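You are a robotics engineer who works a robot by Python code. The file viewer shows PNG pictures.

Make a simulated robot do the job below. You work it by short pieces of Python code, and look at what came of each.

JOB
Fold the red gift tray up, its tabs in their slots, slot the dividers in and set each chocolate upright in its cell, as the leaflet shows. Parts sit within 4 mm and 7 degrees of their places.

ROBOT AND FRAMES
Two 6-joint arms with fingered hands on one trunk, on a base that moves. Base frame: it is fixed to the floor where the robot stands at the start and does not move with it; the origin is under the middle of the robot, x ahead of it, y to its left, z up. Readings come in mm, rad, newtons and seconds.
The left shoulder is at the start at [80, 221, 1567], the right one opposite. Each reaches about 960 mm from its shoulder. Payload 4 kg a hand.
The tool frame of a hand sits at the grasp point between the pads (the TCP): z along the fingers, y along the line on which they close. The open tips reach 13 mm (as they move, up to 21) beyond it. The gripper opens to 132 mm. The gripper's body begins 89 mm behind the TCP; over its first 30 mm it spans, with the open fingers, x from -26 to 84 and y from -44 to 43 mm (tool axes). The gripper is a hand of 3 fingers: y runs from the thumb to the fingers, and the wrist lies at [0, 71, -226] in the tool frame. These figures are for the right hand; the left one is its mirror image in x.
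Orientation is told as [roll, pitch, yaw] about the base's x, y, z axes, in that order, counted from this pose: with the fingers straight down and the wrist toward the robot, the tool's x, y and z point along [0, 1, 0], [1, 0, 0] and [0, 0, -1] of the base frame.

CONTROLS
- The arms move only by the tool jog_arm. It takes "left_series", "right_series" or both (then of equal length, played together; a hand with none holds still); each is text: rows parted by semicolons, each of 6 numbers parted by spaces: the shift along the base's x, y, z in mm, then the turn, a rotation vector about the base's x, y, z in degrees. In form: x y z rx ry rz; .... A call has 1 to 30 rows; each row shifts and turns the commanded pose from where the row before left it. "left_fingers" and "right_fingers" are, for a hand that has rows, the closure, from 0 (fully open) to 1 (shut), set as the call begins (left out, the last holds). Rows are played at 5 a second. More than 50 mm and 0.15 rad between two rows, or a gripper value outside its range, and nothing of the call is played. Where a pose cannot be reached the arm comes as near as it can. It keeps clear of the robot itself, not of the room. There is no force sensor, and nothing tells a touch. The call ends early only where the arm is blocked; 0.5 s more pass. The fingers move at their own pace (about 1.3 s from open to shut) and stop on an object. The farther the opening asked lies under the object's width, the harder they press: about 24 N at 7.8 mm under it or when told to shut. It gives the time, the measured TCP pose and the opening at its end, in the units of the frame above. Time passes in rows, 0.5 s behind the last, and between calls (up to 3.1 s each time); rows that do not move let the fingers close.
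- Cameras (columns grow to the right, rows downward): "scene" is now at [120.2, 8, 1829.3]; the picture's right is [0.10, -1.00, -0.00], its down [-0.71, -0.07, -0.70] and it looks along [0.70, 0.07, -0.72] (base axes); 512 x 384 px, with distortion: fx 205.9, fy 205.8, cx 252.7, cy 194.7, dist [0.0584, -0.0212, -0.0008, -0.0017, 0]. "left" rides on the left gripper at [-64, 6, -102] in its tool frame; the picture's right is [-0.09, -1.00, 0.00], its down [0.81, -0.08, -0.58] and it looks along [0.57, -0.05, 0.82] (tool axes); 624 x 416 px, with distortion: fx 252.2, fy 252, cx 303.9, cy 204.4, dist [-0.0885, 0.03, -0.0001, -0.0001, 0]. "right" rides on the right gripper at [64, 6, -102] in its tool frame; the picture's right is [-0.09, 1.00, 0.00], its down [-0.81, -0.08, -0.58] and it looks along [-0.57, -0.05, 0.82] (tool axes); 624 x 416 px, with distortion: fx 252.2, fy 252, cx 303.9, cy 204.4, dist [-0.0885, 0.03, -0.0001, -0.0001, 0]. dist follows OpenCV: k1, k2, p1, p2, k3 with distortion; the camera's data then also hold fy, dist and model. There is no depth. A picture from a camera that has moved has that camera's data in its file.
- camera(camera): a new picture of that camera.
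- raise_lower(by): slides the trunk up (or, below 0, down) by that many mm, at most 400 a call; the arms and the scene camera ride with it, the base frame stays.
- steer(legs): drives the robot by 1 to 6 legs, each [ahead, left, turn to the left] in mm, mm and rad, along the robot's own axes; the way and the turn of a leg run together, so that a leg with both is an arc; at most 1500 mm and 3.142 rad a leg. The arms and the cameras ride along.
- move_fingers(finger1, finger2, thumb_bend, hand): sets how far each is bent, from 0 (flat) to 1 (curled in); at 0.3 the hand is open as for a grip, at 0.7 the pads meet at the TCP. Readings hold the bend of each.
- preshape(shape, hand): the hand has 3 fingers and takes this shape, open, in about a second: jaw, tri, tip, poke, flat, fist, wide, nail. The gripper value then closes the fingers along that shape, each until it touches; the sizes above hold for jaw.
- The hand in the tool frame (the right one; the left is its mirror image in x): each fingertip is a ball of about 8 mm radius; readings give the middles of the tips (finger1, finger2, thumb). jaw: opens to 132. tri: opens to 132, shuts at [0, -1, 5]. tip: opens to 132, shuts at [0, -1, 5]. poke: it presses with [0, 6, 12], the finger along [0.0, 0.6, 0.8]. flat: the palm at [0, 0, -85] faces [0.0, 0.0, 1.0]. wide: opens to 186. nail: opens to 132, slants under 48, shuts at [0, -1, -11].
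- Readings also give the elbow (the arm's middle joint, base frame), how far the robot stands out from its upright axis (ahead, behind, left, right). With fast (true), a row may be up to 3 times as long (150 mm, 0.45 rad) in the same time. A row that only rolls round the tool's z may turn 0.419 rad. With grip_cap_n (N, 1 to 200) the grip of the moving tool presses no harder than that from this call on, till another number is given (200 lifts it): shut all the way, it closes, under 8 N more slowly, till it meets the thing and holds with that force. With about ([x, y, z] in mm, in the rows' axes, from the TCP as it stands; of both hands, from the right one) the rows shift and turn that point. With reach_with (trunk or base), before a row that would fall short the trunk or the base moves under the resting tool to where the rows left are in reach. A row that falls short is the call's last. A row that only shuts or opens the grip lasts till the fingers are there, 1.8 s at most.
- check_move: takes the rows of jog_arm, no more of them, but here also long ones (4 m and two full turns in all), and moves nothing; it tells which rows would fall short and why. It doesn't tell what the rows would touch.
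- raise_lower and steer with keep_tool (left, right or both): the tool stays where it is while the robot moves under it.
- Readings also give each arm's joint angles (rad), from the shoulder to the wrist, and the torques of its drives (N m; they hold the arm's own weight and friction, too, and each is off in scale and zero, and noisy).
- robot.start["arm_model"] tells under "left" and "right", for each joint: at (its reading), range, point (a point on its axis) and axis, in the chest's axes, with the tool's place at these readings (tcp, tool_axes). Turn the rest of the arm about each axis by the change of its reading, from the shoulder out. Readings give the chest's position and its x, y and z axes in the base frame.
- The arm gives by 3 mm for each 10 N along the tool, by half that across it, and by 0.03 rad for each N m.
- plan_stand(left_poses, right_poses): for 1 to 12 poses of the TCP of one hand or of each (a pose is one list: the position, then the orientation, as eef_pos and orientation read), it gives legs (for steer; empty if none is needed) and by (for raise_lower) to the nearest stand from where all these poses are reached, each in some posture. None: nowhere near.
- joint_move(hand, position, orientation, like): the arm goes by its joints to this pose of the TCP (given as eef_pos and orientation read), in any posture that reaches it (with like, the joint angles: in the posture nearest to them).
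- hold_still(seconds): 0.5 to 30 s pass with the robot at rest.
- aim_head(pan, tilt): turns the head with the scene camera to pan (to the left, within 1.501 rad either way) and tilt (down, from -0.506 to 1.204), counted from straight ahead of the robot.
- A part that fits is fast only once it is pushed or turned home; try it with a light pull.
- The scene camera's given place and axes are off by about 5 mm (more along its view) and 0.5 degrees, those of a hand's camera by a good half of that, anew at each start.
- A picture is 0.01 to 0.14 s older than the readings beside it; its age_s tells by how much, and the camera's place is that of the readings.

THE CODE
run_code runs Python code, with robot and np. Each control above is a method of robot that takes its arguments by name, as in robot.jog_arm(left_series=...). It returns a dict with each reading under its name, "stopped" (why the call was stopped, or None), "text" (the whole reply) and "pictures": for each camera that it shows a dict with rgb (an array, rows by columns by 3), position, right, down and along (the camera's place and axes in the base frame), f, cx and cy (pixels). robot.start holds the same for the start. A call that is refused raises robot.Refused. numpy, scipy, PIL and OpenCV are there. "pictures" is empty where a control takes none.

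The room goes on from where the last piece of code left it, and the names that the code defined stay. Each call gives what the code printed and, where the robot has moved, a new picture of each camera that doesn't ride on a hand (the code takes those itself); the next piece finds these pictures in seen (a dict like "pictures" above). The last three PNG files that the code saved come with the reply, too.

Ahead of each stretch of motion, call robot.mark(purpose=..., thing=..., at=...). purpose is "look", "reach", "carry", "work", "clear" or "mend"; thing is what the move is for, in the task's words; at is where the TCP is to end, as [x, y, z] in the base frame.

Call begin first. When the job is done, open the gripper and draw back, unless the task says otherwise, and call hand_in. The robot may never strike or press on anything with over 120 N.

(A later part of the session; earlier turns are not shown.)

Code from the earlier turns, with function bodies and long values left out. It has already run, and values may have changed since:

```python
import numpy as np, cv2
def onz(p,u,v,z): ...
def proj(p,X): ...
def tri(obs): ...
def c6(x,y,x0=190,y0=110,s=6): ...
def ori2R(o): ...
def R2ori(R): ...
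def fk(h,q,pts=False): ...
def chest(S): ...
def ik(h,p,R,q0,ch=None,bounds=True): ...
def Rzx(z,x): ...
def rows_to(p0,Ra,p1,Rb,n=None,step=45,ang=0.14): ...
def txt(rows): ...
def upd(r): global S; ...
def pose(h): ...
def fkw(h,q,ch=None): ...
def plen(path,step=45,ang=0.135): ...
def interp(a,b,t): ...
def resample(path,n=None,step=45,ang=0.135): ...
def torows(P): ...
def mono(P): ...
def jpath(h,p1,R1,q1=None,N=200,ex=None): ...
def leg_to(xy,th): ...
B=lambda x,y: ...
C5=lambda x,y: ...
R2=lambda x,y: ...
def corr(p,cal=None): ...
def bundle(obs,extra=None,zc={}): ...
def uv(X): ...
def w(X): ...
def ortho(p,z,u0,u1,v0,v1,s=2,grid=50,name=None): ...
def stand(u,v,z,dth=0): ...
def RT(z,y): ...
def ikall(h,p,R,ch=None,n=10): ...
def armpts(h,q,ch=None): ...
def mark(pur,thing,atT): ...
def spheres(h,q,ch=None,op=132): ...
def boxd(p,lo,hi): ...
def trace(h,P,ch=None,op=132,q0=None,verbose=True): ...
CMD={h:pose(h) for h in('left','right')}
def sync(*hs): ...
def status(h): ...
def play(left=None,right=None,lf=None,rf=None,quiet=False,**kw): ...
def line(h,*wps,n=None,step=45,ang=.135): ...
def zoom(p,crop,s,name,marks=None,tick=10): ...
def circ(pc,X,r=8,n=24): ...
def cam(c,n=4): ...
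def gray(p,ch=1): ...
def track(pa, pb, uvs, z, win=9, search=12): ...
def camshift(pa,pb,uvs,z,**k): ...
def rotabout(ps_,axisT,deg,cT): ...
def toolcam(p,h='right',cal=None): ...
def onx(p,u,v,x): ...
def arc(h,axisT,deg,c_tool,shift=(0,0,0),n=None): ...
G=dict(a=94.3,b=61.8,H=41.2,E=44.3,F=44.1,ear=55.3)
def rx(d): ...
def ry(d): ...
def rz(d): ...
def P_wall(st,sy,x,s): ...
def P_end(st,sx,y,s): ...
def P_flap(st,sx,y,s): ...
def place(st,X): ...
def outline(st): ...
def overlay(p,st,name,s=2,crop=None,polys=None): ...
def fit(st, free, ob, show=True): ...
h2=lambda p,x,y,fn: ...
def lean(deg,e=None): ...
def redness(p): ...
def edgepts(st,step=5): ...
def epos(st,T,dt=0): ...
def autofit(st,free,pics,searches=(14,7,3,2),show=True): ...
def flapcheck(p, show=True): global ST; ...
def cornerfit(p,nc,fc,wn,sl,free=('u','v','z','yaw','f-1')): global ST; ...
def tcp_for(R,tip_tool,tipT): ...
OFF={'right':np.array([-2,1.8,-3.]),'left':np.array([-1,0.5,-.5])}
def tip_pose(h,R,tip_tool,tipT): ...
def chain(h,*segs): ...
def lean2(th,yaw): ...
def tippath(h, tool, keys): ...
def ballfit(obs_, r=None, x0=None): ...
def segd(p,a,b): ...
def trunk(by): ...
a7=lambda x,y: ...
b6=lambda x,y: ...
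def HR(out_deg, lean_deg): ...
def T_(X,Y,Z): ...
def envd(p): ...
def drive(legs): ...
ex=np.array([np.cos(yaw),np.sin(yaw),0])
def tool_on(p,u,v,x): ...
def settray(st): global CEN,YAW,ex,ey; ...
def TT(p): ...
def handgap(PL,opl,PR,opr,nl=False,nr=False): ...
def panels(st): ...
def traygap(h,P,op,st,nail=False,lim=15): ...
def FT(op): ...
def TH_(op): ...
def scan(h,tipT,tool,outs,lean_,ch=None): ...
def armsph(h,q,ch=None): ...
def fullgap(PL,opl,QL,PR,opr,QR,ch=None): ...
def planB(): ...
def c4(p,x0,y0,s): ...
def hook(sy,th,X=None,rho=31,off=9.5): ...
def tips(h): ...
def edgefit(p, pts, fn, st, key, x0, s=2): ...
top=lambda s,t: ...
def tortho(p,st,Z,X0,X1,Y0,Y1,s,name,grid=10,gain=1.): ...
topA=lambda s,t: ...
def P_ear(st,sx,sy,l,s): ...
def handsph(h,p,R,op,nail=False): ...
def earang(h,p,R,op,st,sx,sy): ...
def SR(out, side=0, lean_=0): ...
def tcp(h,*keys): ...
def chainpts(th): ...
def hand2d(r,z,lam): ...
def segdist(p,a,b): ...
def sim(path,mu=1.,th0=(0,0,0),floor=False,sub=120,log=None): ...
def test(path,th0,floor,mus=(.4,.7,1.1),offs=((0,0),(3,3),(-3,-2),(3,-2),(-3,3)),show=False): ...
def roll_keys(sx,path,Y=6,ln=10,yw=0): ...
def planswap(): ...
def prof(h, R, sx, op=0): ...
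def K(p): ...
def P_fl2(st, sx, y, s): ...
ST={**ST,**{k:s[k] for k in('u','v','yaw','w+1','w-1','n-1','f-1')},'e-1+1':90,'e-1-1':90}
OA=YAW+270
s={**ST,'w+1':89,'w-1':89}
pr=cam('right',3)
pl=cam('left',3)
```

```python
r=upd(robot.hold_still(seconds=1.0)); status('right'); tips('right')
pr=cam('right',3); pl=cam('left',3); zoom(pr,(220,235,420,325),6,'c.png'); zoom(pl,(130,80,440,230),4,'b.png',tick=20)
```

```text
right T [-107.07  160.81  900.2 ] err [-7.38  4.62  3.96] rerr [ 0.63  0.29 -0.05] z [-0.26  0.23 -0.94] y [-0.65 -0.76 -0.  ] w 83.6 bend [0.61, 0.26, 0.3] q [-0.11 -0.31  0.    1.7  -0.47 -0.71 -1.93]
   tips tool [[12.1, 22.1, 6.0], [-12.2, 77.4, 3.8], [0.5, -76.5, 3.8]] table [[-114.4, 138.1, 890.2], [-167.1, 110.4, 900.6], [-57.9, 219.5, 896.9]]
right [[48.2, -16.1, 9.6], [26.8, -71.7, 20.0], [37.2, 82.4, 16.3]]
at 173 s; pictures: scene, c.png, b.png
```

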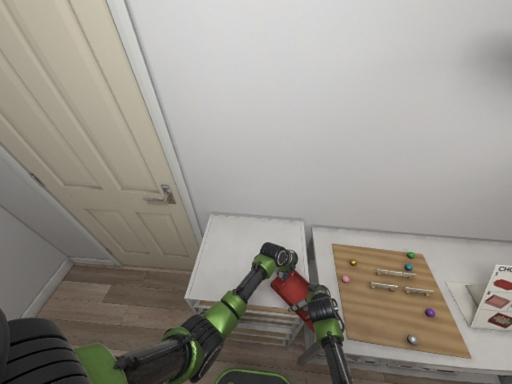

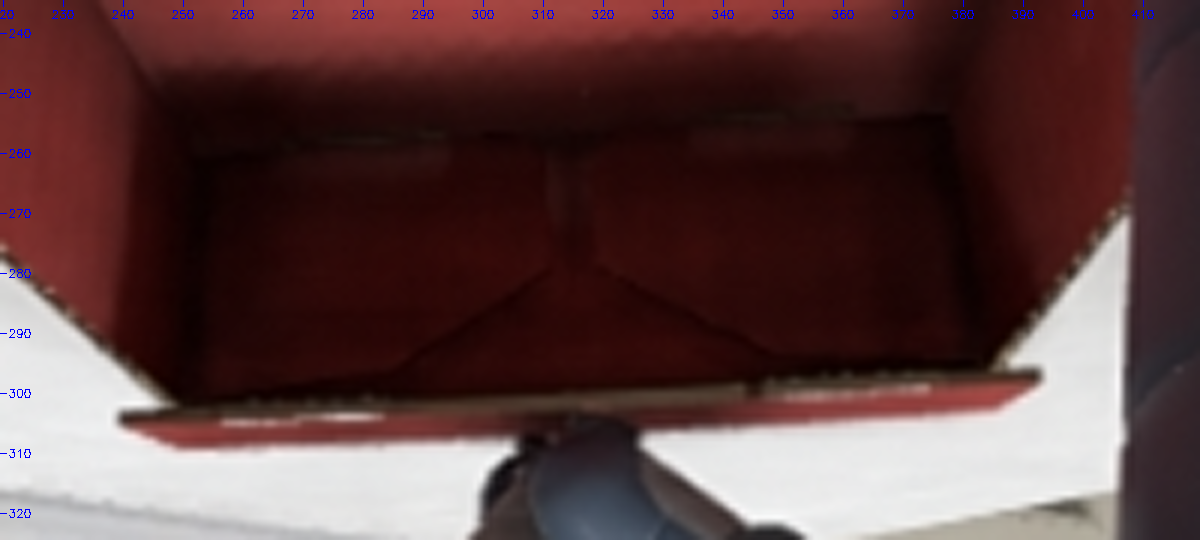

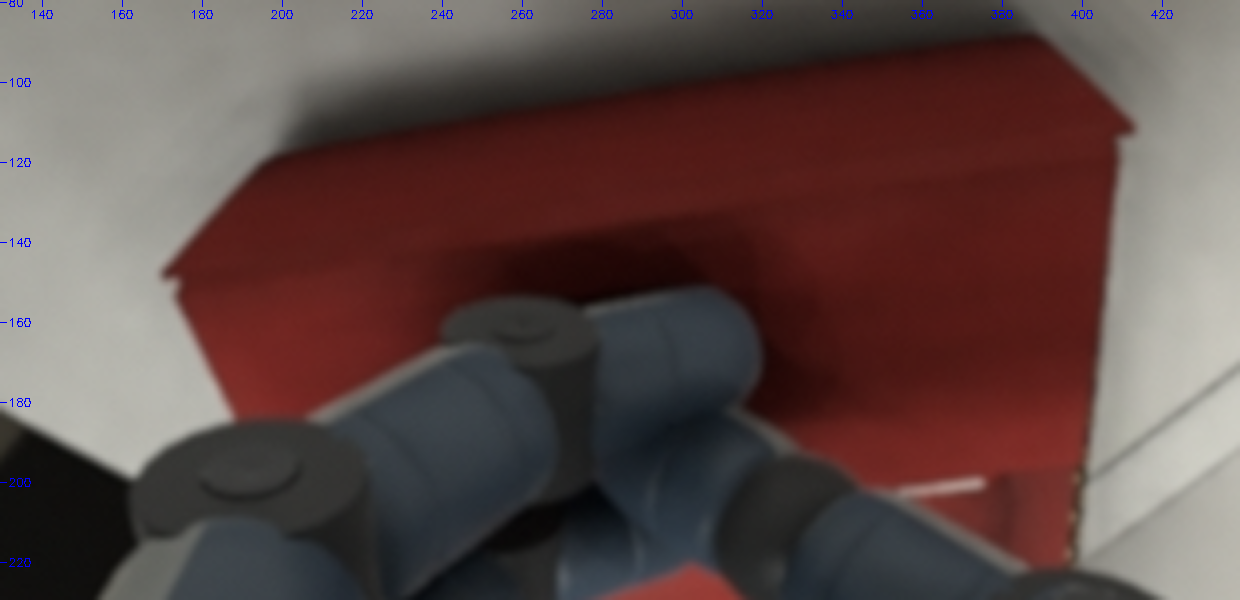

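```python
r=upd(robot.move_fingers(thumb_bend=.21,finger2=.19,hand='right')); status('right'); tips('right')
pr=cam('right',3); pl=cam('left',3); zoom(pr,(220,235,420,325),6,'c.png'); zoom(pl,(130,80,440,230),4,'b.png',tick=20)
```

```text
right T [-107.52  157.71  901.5 ] err [-7.83  1.51  5.26] rerr [ 0.68  0.09 -0.22] z [-0.26  0.23 -0.94] y [-0.65 -0.76 -0.01] w 90.4 bend [0.62, 0.24, 0.05] q [-0.11 -0.31  0.    1.7  -0.48 -0.71 -1.92]
   tips tool [[11.4, 21.4, 6.9], [-11.8, 80.0, 3.2], [0.0, -83.7, 0.8]] table [[-115.2, 136.2, 890.9], [-169.0, 105.1, 902.0], [-53.1, 221.3, 901.4]]
right [[48.9, -18.1, 10.3], [28.9, -76.9, 21.4], [39.6, 86.9, 20.8]]
at 174 s; pictures: scene, c.png, b.png
```

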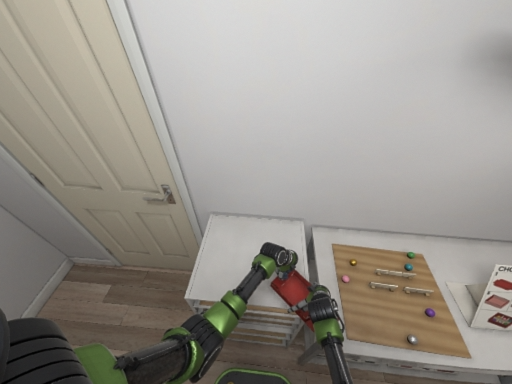

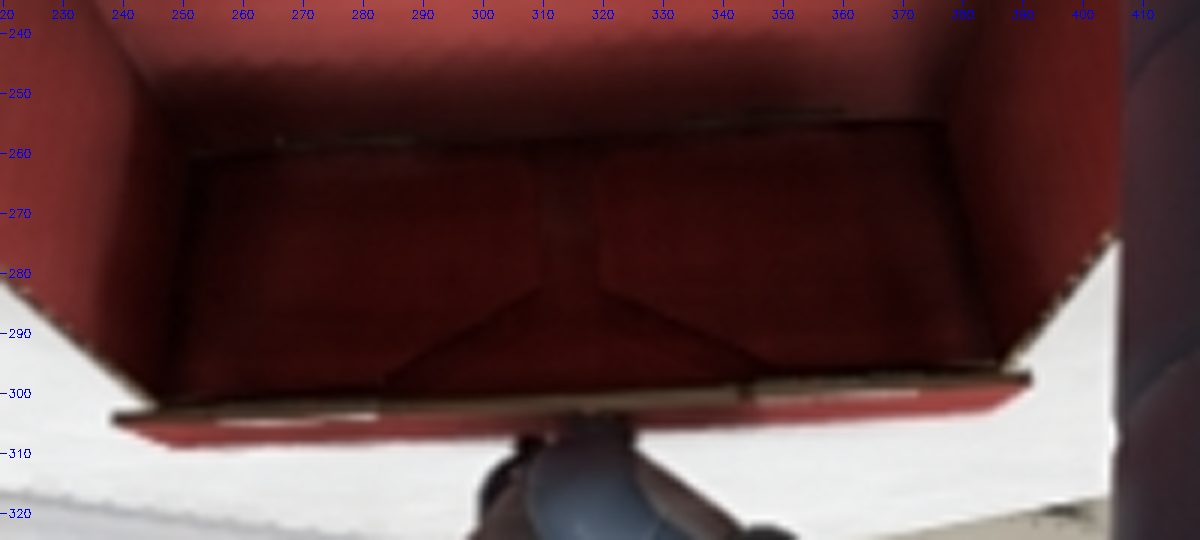

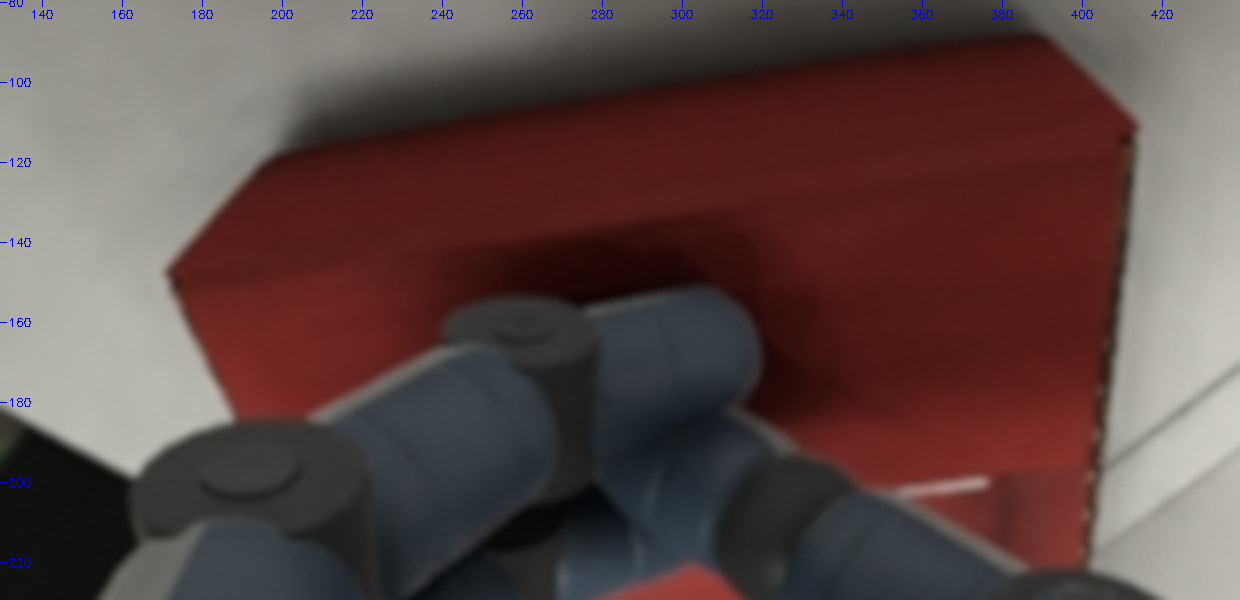

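```python
B1L=np.array([-11.7,.7,3.5]); OFF['left']=np.array([-3.,2.,-5.5])
def b1keys(sx,pts,Y,yw=-14,dz=2): return [(SR(OA+yw,sx*l),T_(sx*r,Y,z+dz),1) for r,z,l in pts]
PL=tippath('left',B1L,b1keys(-1,[(78.5,51.5,-1),(75.5,44.5,-7),(74,36,-12)],7))
print(np.array(torows(PL)).round(1)); trace('left',PL,op=0)
mark('work','inner flap of the gift tray',uv(PL[-1][0]))
play(left=PL); tips('left'); tips('right')
pr=cam('right',3); pl=cam('left',3); zoom(pr,(220,235,420,325),6,'c.png'); zoom(pl,(130,60,440,230),4,'b.png',tick=20)
```

```text
[[ 0.8 -3.3 -7.5  4.7  1.7  0.1]
 [ 1.1 -3.1 -8.2  5.6  2.   0. ]
 [ 0.6 -1.5 -9.5  4.7  1.7  0. ]]
left ikerr 0.0 maxdq 0.15 q6 -0.9 -0.77 q7 2.6 2.81 {'leaflet': (706, 'hand', 3), 'table': (191, 'finger', 3), 'cab': (32, 'finger', 3), 'wall': (282, 'cam', 0), 'div': (368, 'finger', 3)}
left T [-185.55  226.42  918.4 ] err [-4.95  1.99 -6.73] rerr [0.08 0.24 0.11] z [-0.16  0.14 -0.98] y [-0.82 -0.58  0.05] w 0.0 bend [0.74, 0.73, 0.73] q [-0.71  0.25  0.    1.18 -0.01 -0.76  2.81]
   tips tool [[-12.2, -0.9, 2.5], [12.2, 1.9, 2.4], [-0.1, 0.9, -0.5]] table [[-192.0, 237.1, 918.4], [-180.7, 215.8, 913.7], [-186.3, 225.9, 919.0]]
left [[-75.4, 7.4, 37.8], [-52.8, -1.2, 33.1], [-63.7, 2.7, 38.4]]
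right [[49.5, -17.4, 11.6], [27.9, -80.0, 23.2], [37.9, 87.0, 18.7]]
at 176 s; pictures: scene, c.png, b.png
```

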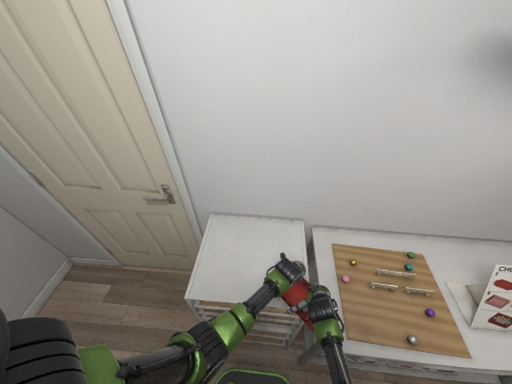

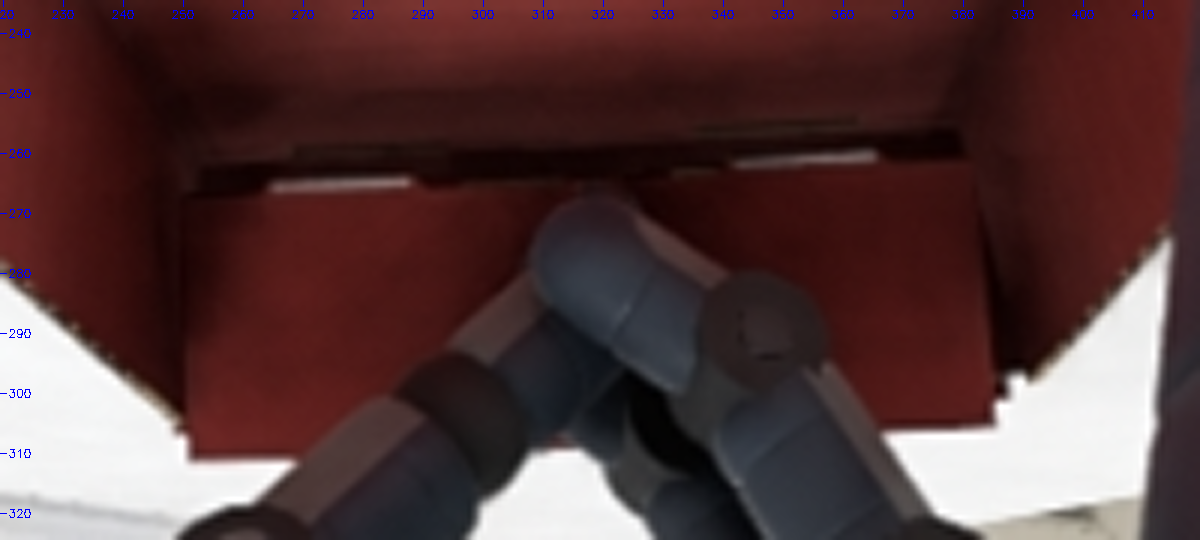

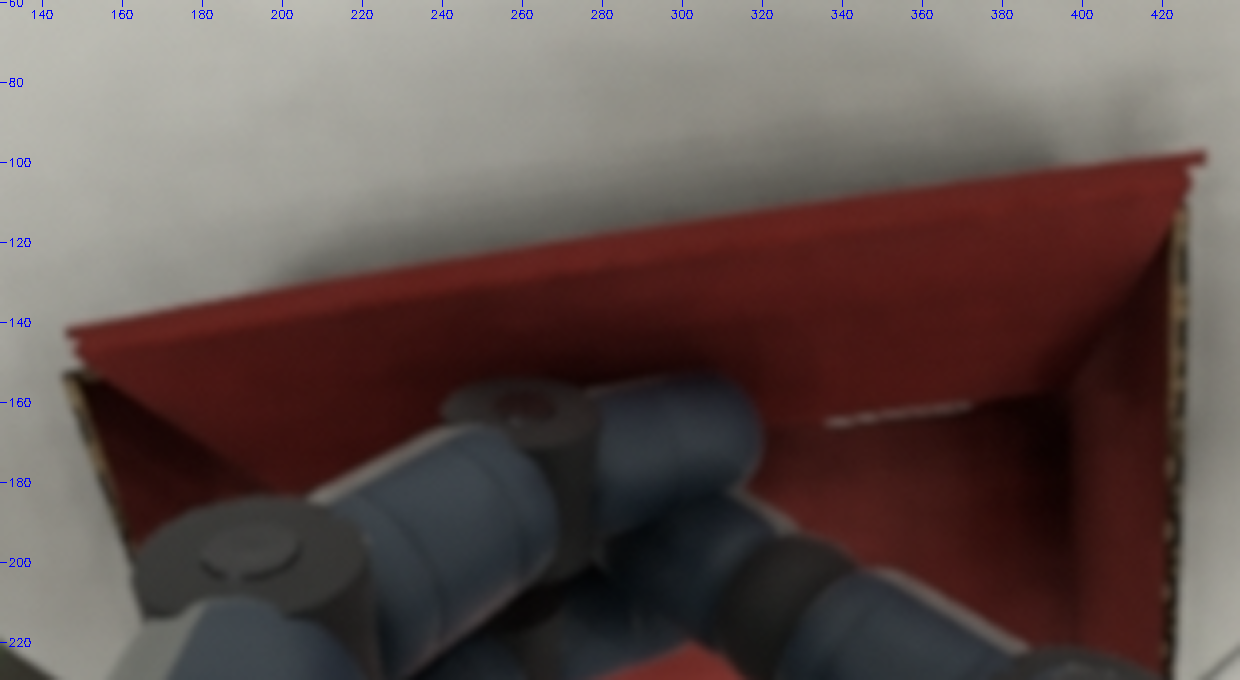

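```python
PL=tippath('left',B1L,b1keys(-1,[(75,27,-16),(79,20,-17),(83,16,-17),(86,14.5,-17),(86,14.5,-17)],7))
trace('left',PL,op=0); print(handgap(PL,0,[pose('right')],132))
mark('work','tabs of the gift tray',uv(PL[-1][0]))
play(left=PL); tips('left'); tips('right')
pr=cam('right',6); pl=cam('left',4); zoom(pr,(220,235,420,325),6,'c.png'); zoom(pl,(130,60,440,230),4,'b.png',tick=20)
```

```text
left ikerr 0.0 maxdq 0.11 q6 -0.77 -0.68 q7 2.81 2.88 {'leaflet': (700, 'hand', 1), 'table': (186, 'finger', 3), 'cab': (9, 'finger', 5), 'wall': (307, 'cam', 4), 'div': (360, 'finger', 2)}
(27.3, 'wrist', 'wrist', 1)
left T [-190.94  235.55  897.6 ] err [-1.34  3.25 -4.98] rerr [-0.06  0.04  0.05] z [-0.22  0.19 -0.96] y [-0.81 -0.58  0.07] w 0.0 bend [0.74, 0.73, 0.73] q [-0.73  0.29  0.    1.05 -0.13 -0.67  2.87]
   tips tool [[-12.2, -0.9, 2.5], [11.6, 2.6, 1.6], [-0.1, 0.9, -0.5]] table [[-197.3, 246.2, 898.6], [-187.1, 225.2, 893.0], [-191.6, 235.0, 898.2]]
left [[-85.4, 10.7, 18.0], [-63.8, 1.6, 12.4], [-73.7, 6.0, 17.6]]
right [[49.0, -17.8, 12.9], [28.4, -79.2, 25.6], [37.9, 85.8, 21.1]]
at 178 s; pictures: scene, c.png, b.png
```

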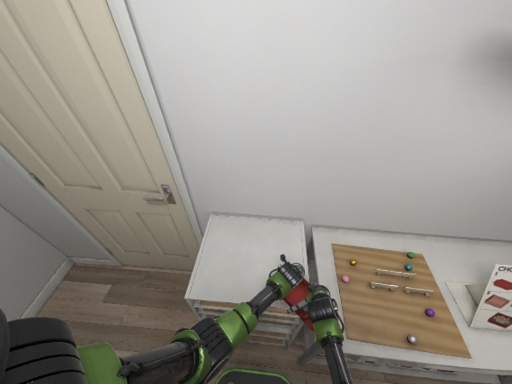

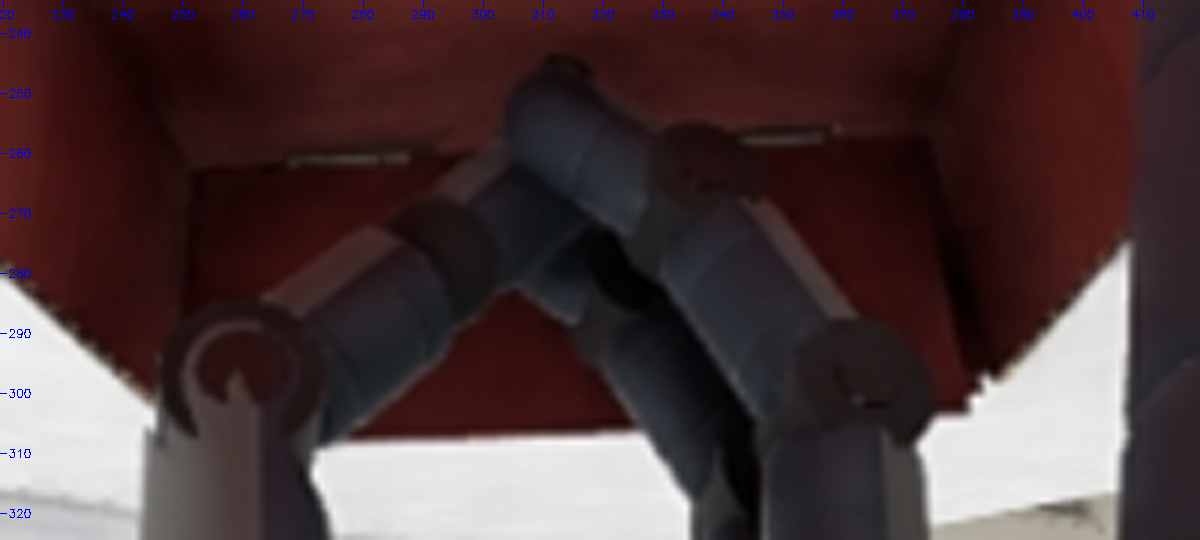

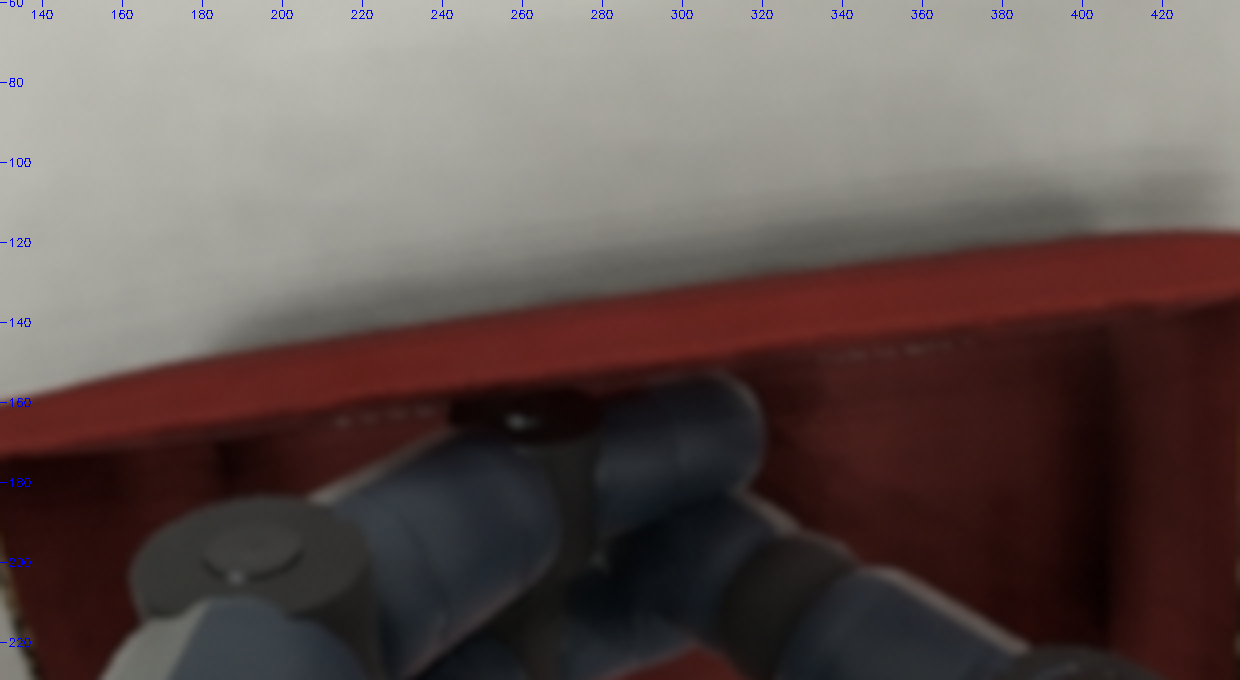

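```python
PL=tippath('left',B1L,b1keys(-1,[(79,15.5,-16),(70,17,-13)],7))
mark('clear','inner flap of the gift tray',uv(PL[-1][0]))
play(left=PL); tips('left')
pr=cam('right',6); pl=cam('left',4); zoom(pr,(220,235,420,325),6,'c.png'); zoom(pl,(100,40,480,230),3,'b.png',tick=20)
```

```text
left T [-181.33  227.26  898.6 ] err [-3.75  5.49 -7.32] rerr [-0.03  0.3   0.  ] z [-0.17  0.15 -0.97] y [-0.82 -0.58  0.06] w 0.0 bend [0.74, 0.73, 0.73] q [-0.73  0.28  0.    1.08 -0.04 -0.69  2.83]
   tips tool [[-12.2, -0.9, 2.5], [11.9, 1.4, 2.9], [-0.1, 0.9, -0.5]] table [[-187.8, 238.0, 898.8], [-176.4, 217.3, 893.2], [-182.0, 226.8, 899.2]]
left [[-72.7, 10.8, 18.2], [-50.6, 2.7, 12.6], [-61.0, 6.1, 18.6]]
at 179 s; pictures: scene, c.png, b.png
```

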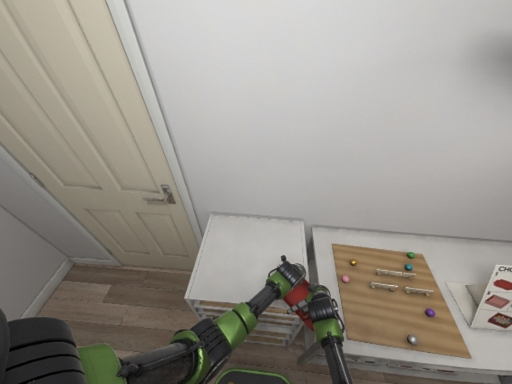

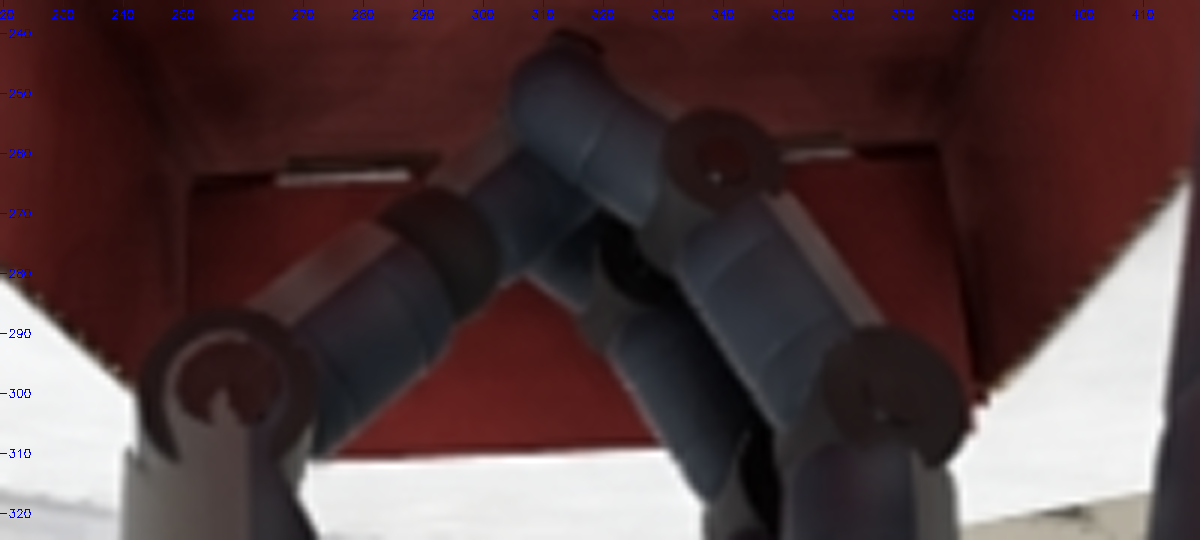

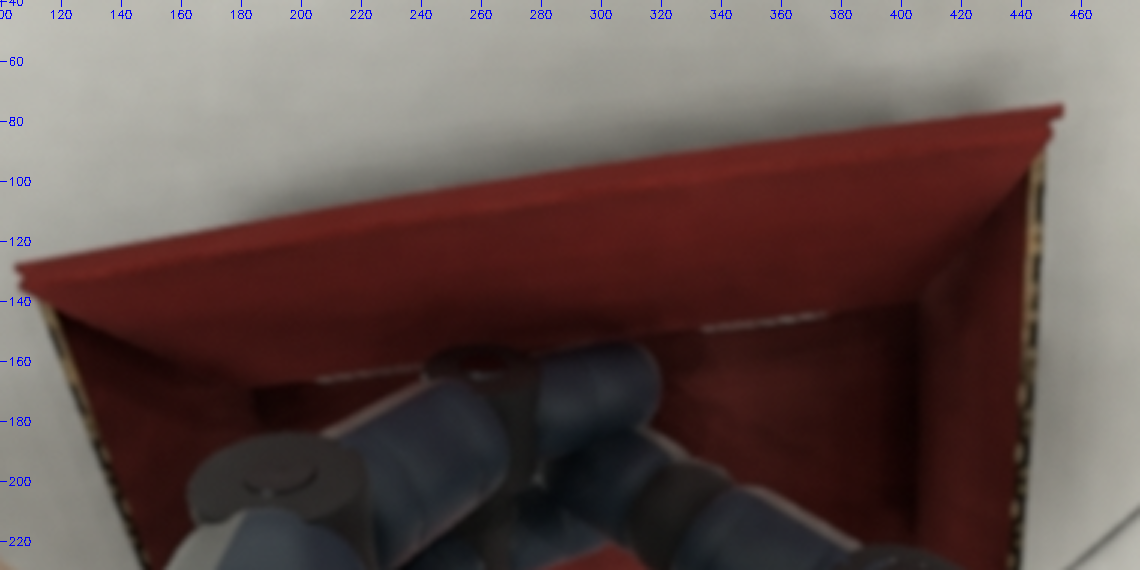

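```python
Zr=c4(pr,220,235,6); Zl=c4(pl,100,40,3)
zoom(pr,(0,0,624,416),2,'a.png',tick=50)
g=lambda p:dict(p,rgb=np.clip(255*(p['rgb']/255.)**.55,0,255).astype(np.uint8))
zoom(g(pr),(240,245,310,280),16,'b.png',tick=5); zoom(g(pl),(300,60,470,200),7,'c.png',tick=10)
```

```text
at 179 s; pictures: a.png, b.png, c.png
```

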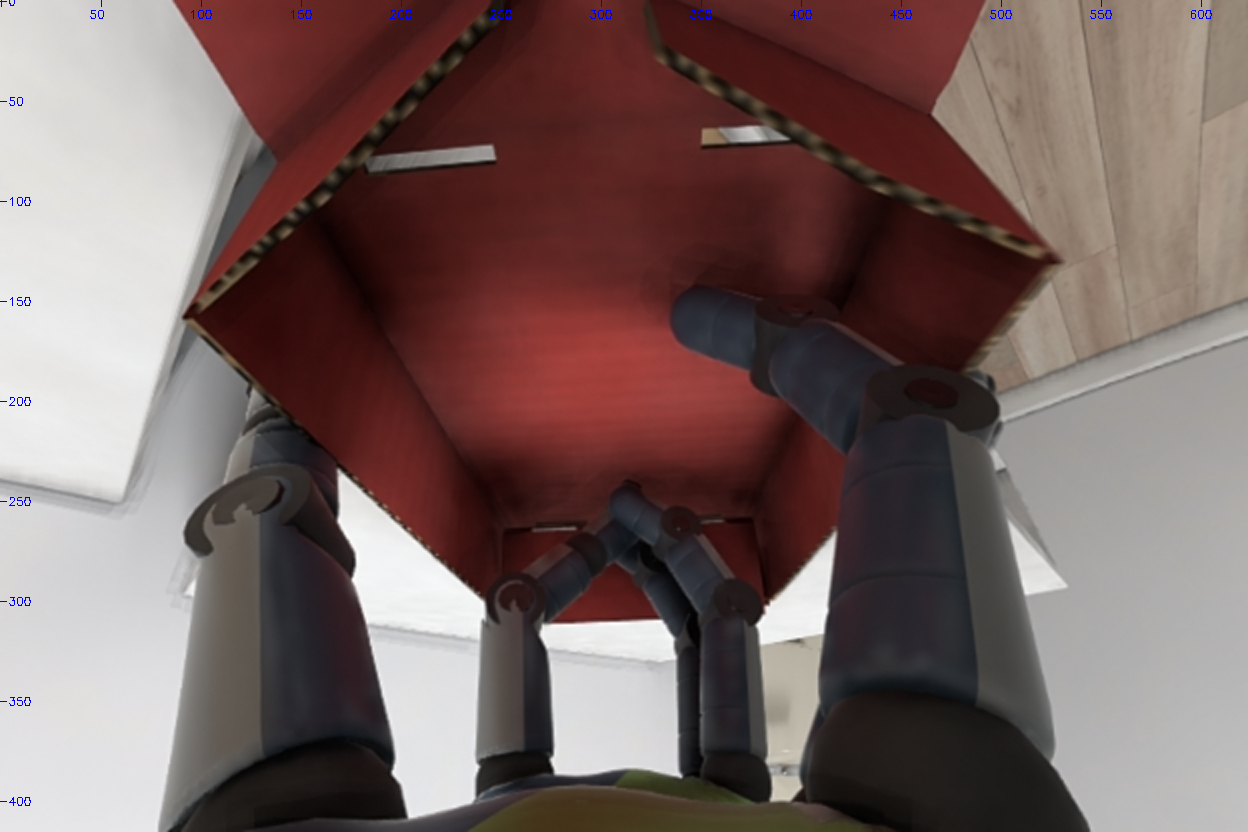

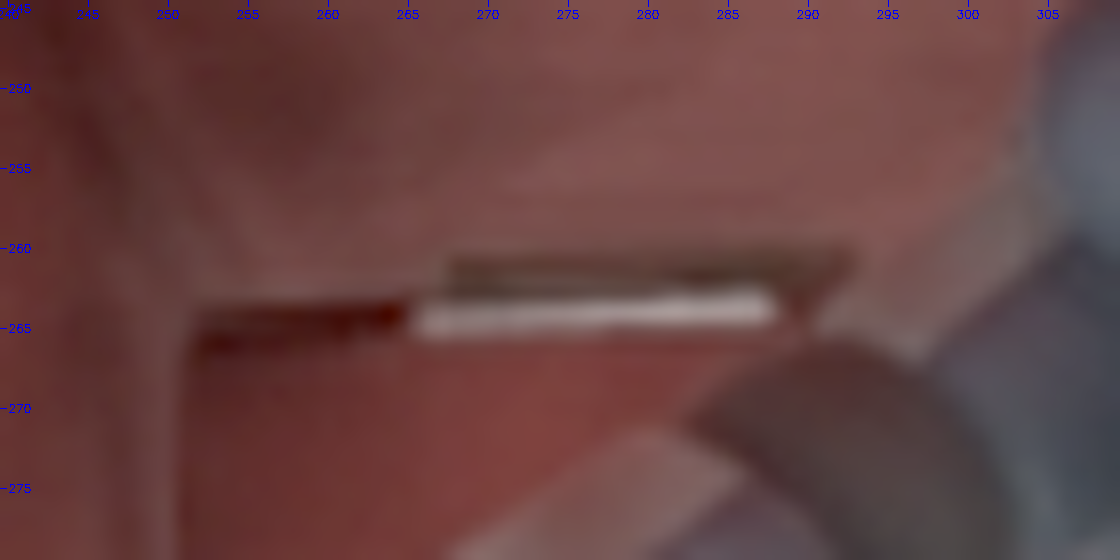

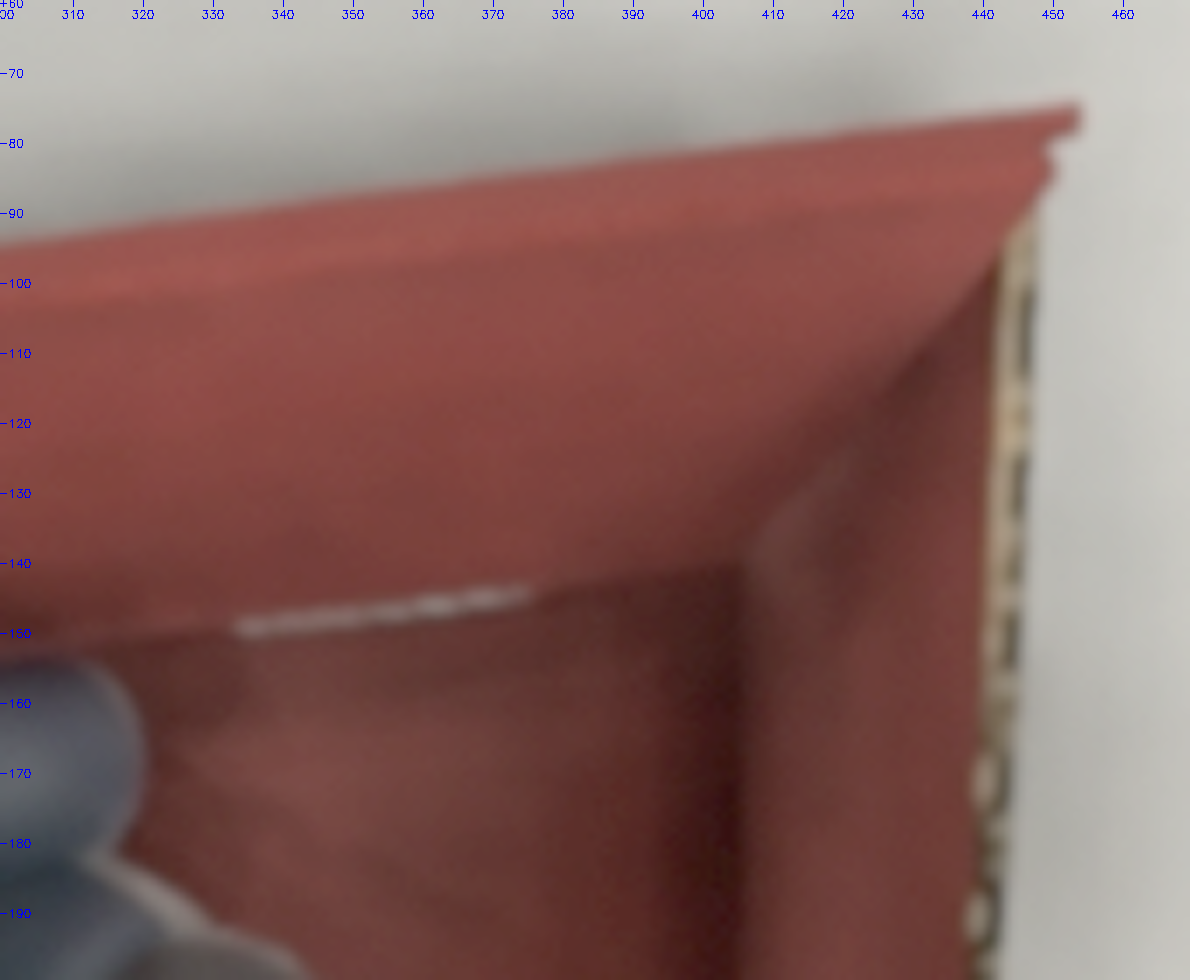

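```python
Zb=c4(pr,240,245,16); Zc=c4(pl,300,60,7)
obR=[h2(pr,367,165,lambda s:[91.7,45.1,0]),h2(pr,496,153,lambda s:[91.7,19.2,0]),h2(pr,701,138,lambda s:[91.7,-19.2,0]),h2(pr,1059,261,lambda s:P_wall(s,-1,94,G['H'])),h2(pr,185,318,lambda s:P_wall(s,1,94,G['H'])),Zb(445,272,lambda s:[-91.7,45.1,0]),Zb(853,262,lambda s:[-91.7,19.2,0]),
Zb(413,322,lambda s:P_fl2(s,-1,42,41)),Zb(776,306,lambda s:P_fl2(s,-1,22,41)),Zr(330,461,lambda s:P_fl2(s,-1,40,0))]
obL=[Zc(235,630,lambda s:P_fl2(s,-1,22,41)),Zc(535,593,lambda s:P_fl2(s,-1,42,41)),Zc(1081,118,lambda s:P_end(s,-1,60.9,G['E'])),Zc(1057,175,lambda s:P_fl2(s,-1,58.3,0)),Zl(15,270,lambda s:P_end(s,-1,-60.9,G['E'])),Zl(18,287,lambda s:P_fl2(s,-1,-58.3,0)),Zl(317,381,lambda s:P_fl2(s,-1,-42,41))]
s=fit({**ST,'n-1':86,'f-1':160},['u','v','z','yaw','w+1','w-1','n-1','f-1'],obR[:-1]+obL); print(P_fl2(s,-1,0,0),P_fl2(s,-1,0,42))
sr=fit(s,['u','v','z','yaw','w+1','w-1'],obR[:7])
ST={**ST,**{k:s[k] for k in('u','v','yaw','w+1','w-1','n-1','f-1')}}; settray(ST); tips('left'); tips('right'); status('right')
```

```text
{'u': -143.4, 'v': 186.6, 'z': 881.7, 'yaw': -42.3, 'w+1': 95.9, 'w-1': 92.5, 'n-1': 86.7, 'f-1': 151.0} res [5.6 2.1 2.2 4.5 0.5 2.5 1.6 0.6 0.8 1.1 2.3 2.7 6.3 5.2 5.2 0.7]
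[-94.43   0.    43.38] [-71.97   0.     7.89]
{'u': -145.2, 'v': 187.8, 'z': 878.3, 'yaw': -41.9, 'w+1': 91.1, 'w-1': 88.0} res [0.8 0.4 0.2 0.8 0.4 0.4 1.3]
left [[-67.4, 8.2, 18.2], [-45.1, 0.5, 12.6], [-55.6, 3.7, 18.6]]
right [[54.6, -20.5, 11.1], [34.8, -83.2, 23.8], [42.1, 85.4, 17.4]]
right T [-106.94  161.    900.3 ] err [-7.25  4.8   4.06] rerr [ 0.84  0.1  -0.22] z [-0.26  0.24 -0.94] y [-0.65 -0.76 -0.01] w 91.1 bend [0.6, 0.15, 0.08] q [-0.11 -0.31  0.    1.69 -0.48 -0.7  -1.92]
   tips tool [[12.0, 26.4, 4.4], [-12.7, 88.4, -0.5], [1.0, -79.9, 2.9]] table [[-116.8, 134.7, 891.7], [-173.6, 101.7, 904.4], [-54.8, 221.6, 898.0]]
at 179 s; pictures: none, as the robot has not moved
```

```python
ST.update(u=-144.2,v=187.2,yaw=-42.1); settray(ST); OA=YAW+270; OFF['left']=np.array([-3.5,4.,-6.5])
PL=tippath('left',B1L,b1keys(-1,[(74,20,-15),(81,23,-17),(86,22,-17),(88,18,-17),(89,14,-17),(89,14,-17)],7))
PR=line('right',uv(CMD['right'][0])+[0,0,-2],n=1)
mark('work','tabs of the gift tray',uv(PL[-1][0]))
play(left=PL,right=PR); tips('left'); tips('right')
prA=pr=cam('right',6); plA=pl=cam('left',4); zoom(g(pr),(220,235,420,325),6,'c.png'); zoom(g(pl),(100,60,480,230),3,'b.png',tick=20); zoom(pr,(0,0,624,416),2,'a.png',tick=50)
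```

```text
left T [-196.47  241.4   897.7 ] err [-1.92  3.01 -5.38] rerr [0.   0.16 0.57] z [-0.22  0.19 -0.96] y [-0.82 -0.57  0.07] w 0.0 bend [0.74, 0.73, 0.73] q [-0.71  0.29  0.    1.06 -0.1  -0.67  2.83]
   tips tool [[-12.2, -0.9, 2.5], [11.9, 1.4, 2.9], [-0.1, 0.9, -0.5]] table [[-202.8, 252.1, 898.7], [-191.9, 231.7, 891.6], [-197.1, 240.9, 898.3]]
right T [-105.96  162.11  901.2 ] err [-6.27  5.92  6.96] rerr [ 1.06 -0.08 -0.11] z [-0.26  0.24 -0.94] y [-0.65 -0.76 -0.01] w 88.1 bend [0.61, 0.09, 0.08] q [-0.11 -0.31  0.    1.69 -0.49 -0.7  -1.91]
   tips tool [[12.1, 23.5, 3.5], [-11.7, 94.3, -4.9], [-0.2, -78.8, 2.8]] table [[-113.5, 137.8, 893.3], [-174.5, 96.5, 908.5], [-55.5, 222.7, 899.8]]
left [[-87.0, 8.9, 18.1], [-65.2, 1.0, 11.0], [-75.3, 4.3, 17.7]]
right [[55.9, -16.1, 12.7], [38.3, -87.6, 27.9], [42.0, 85.8, 19.2]]
at 181 s; pictures: scene, c.png, b.png, a.png
```

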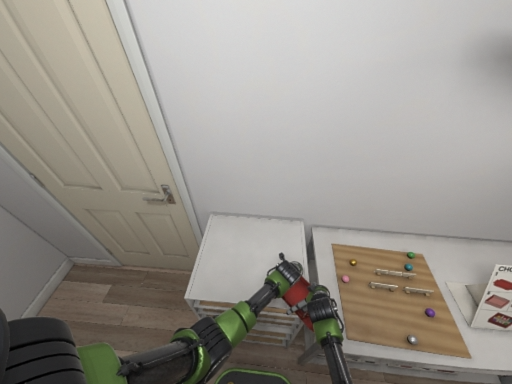

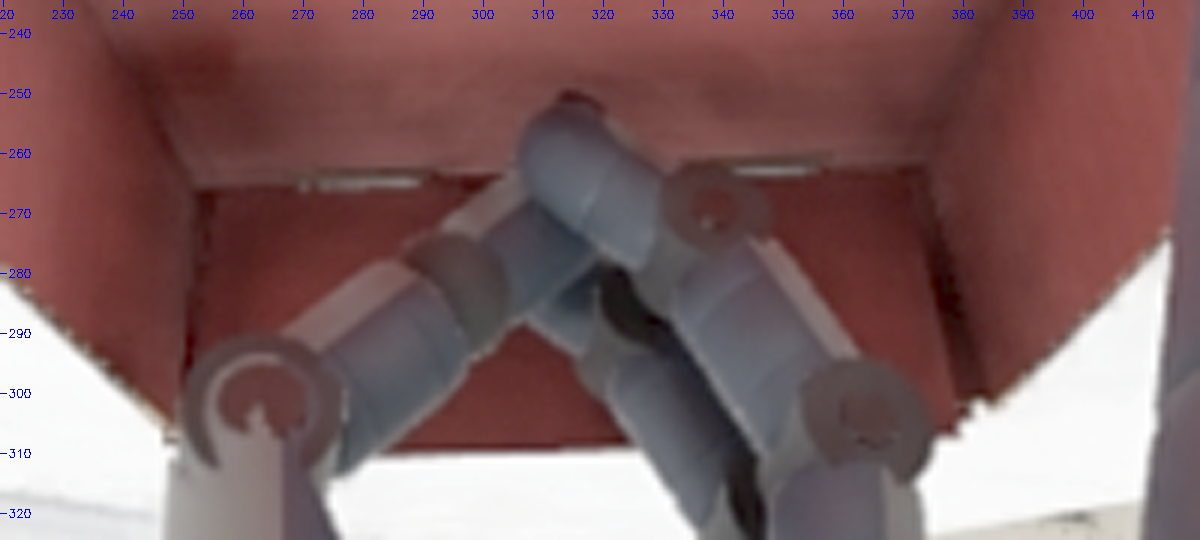

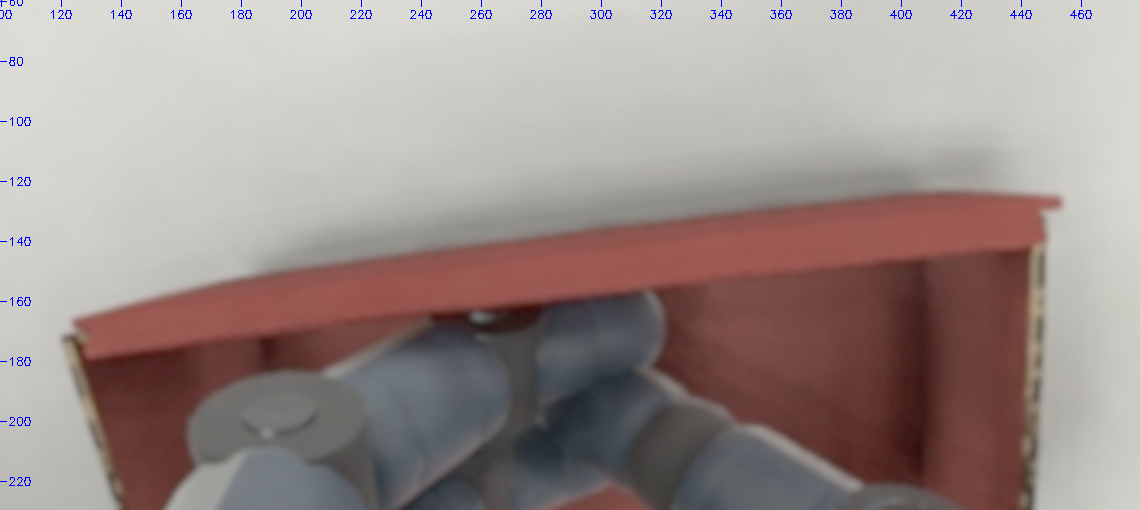

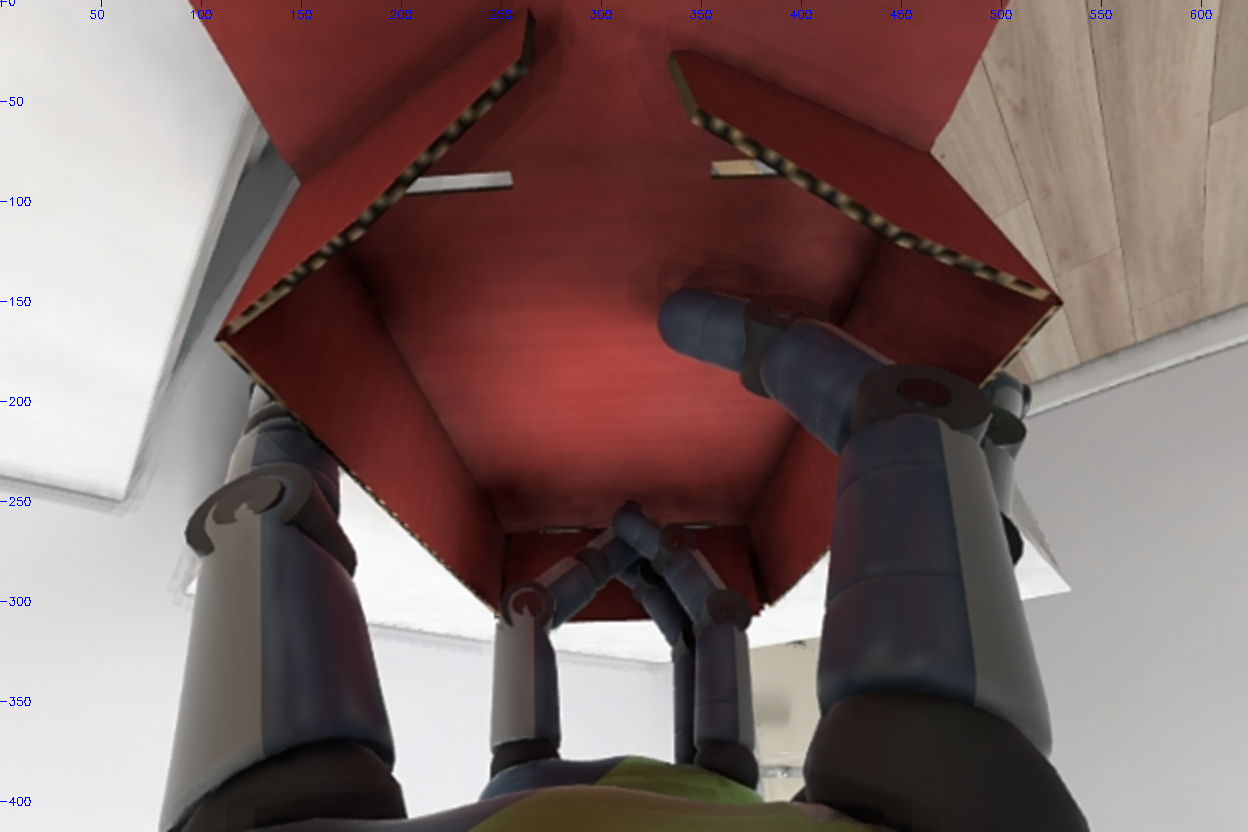

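```python
zoom(g(prA),(245,252,305,275),20,'a.png',tick=5); zoom(g(prA),(325,250,385,275),20,'b.png',tick=5)
ob=[h2(prA,512,180,lambda s:[91.7,19.2,0]),h2(prA,711,169,lambda s:[91.7,-19.2,0]),h2(prA,1061,304,lambda s:P_wall(s,-1,94,G['H'])),h2(prA,218,339,lambda s:P_wall(s,1,94,G['H'])),h2(prA,299,183,lambda s:[96,61,0]),h2(prA,931,152,lambda s:[96,-61,0]),(prA,292,263.3,lambda s:[-91.7,19.2,0]),(prA,358.3,261.2,lambda s:[-91.7,-45.1,0])]
s=fit(ST,['u','v','z','yaw','w+1','w-1'],ob)
print(proj(corr(prA),w(place(s,[[-89.8,32,0],[-93.8,32,0],[-93.8,32,-1.5],[-91,32,0],[-91,32,2],[-91,32,43]]))).round(2))
```

```text
{'u': -149.6, 'v': 193.0, 'z': 879.7, 'yaw': -43.0, 'w+1': 91.2, 'w-1': 84.1} res [1.1 1.8 1.2 1.6 3.  2.8 0.8 0.9]
[[279.63 262.62]
 [280.12 264.08]
 [280.16 262.66]
 [279.78 263.06]
 [279.71 264.99]
 [278.33 308.08]]
at 181 s; pictures: a.png, b.png
```

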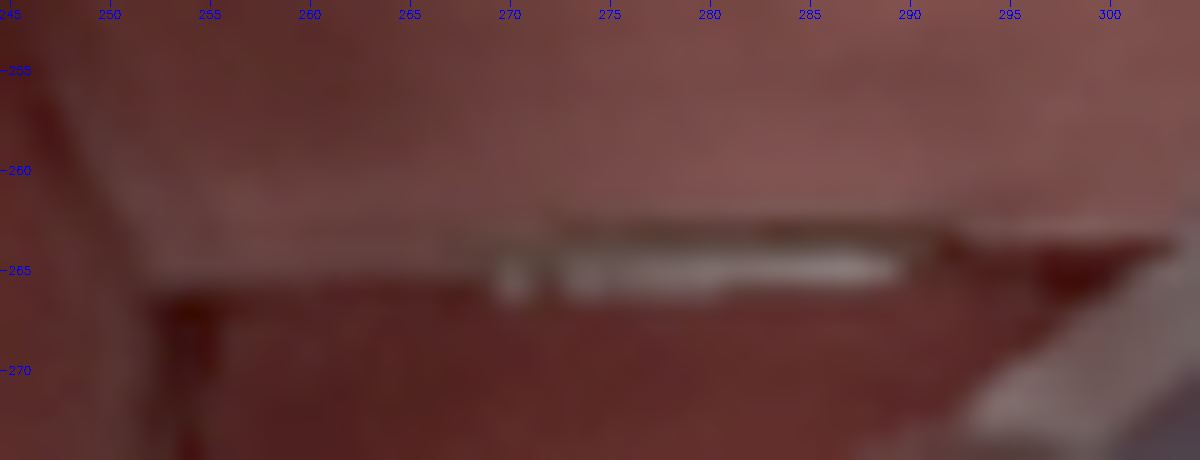

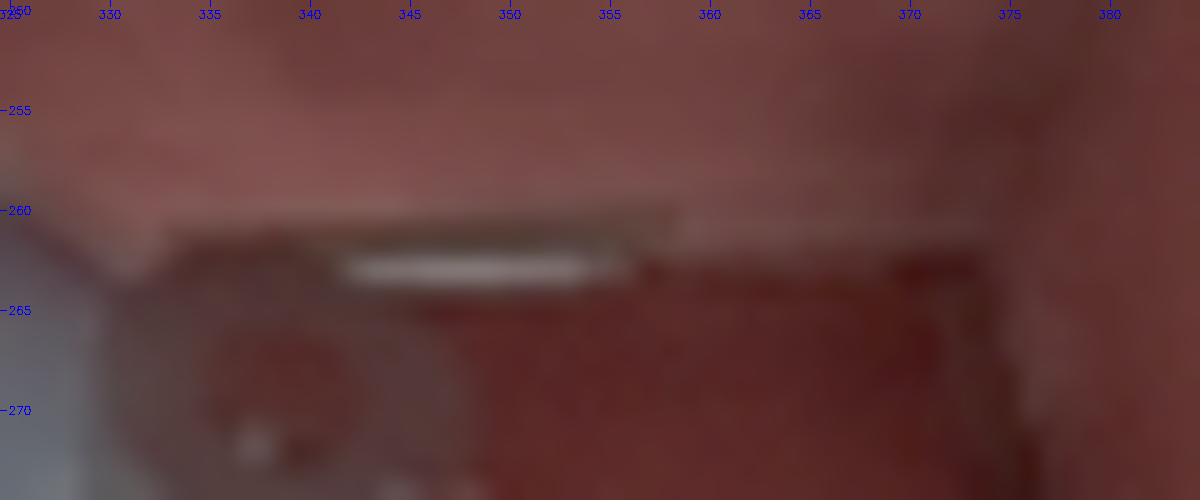

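```python
ST={**ST,**{k:s[k] for k in('u','v','yaw','w+1','w-1')}}; settray(ST); OA=YAW+270; tips('left')
p0=uv(CMD['left'][0]); PL=line('left',p0+13*ex+[0,0,1.5],n=2)
mark('clear','inner flap of the gift tray',uv(PL[-1][0]))
play(left=PL); tips('left'); tips('right')
prB=pr=cam('right',6); plB=pl=cam('left',4); zoom(g(pr),(220,235,420,325),6,'c.png'); zoom(g(pl),(100,60,480,230),3,'b.png',tick=20)
```

```text
left [[-79.2, 7.0, 18.1], [-57.3, -0.6, 11.0], [-67.4, 2.6, 17.7]]
left T [-188.64  232.02  897.  ] err [-3.6   2.49 -7.58] rerr [-0.16  0.19  0.47] z [-0.22  0.19 -0.96] y [-0.82 -0.57  0.07] w 0.0 bend [0.74, 0.73, 0.73] q [-0.74  0.28  0.    1.06 -0.12 -0.67  2.86]
   tips tool [[-12.2, -0.9, 2.5], [11.9, 1.4, 2.9], [-0.1, 0.9, -0.5]] table [[-195.0, 242.7, 898.0], [-184.1, 222.3, 891.0], [-189.3, 231.5, 897.6]]
left [[-67.1, 5.5, 17.4], [-45.2, -2.1, 10.4], [-55.3, 1.1, 17.0]]
right [[63.4, -18.0, 12.2], [47.8, -91.1, 30.3], [48.7, 83.4, 19.7]]
at 182 s; pictures: scene, c.png, b.png
```

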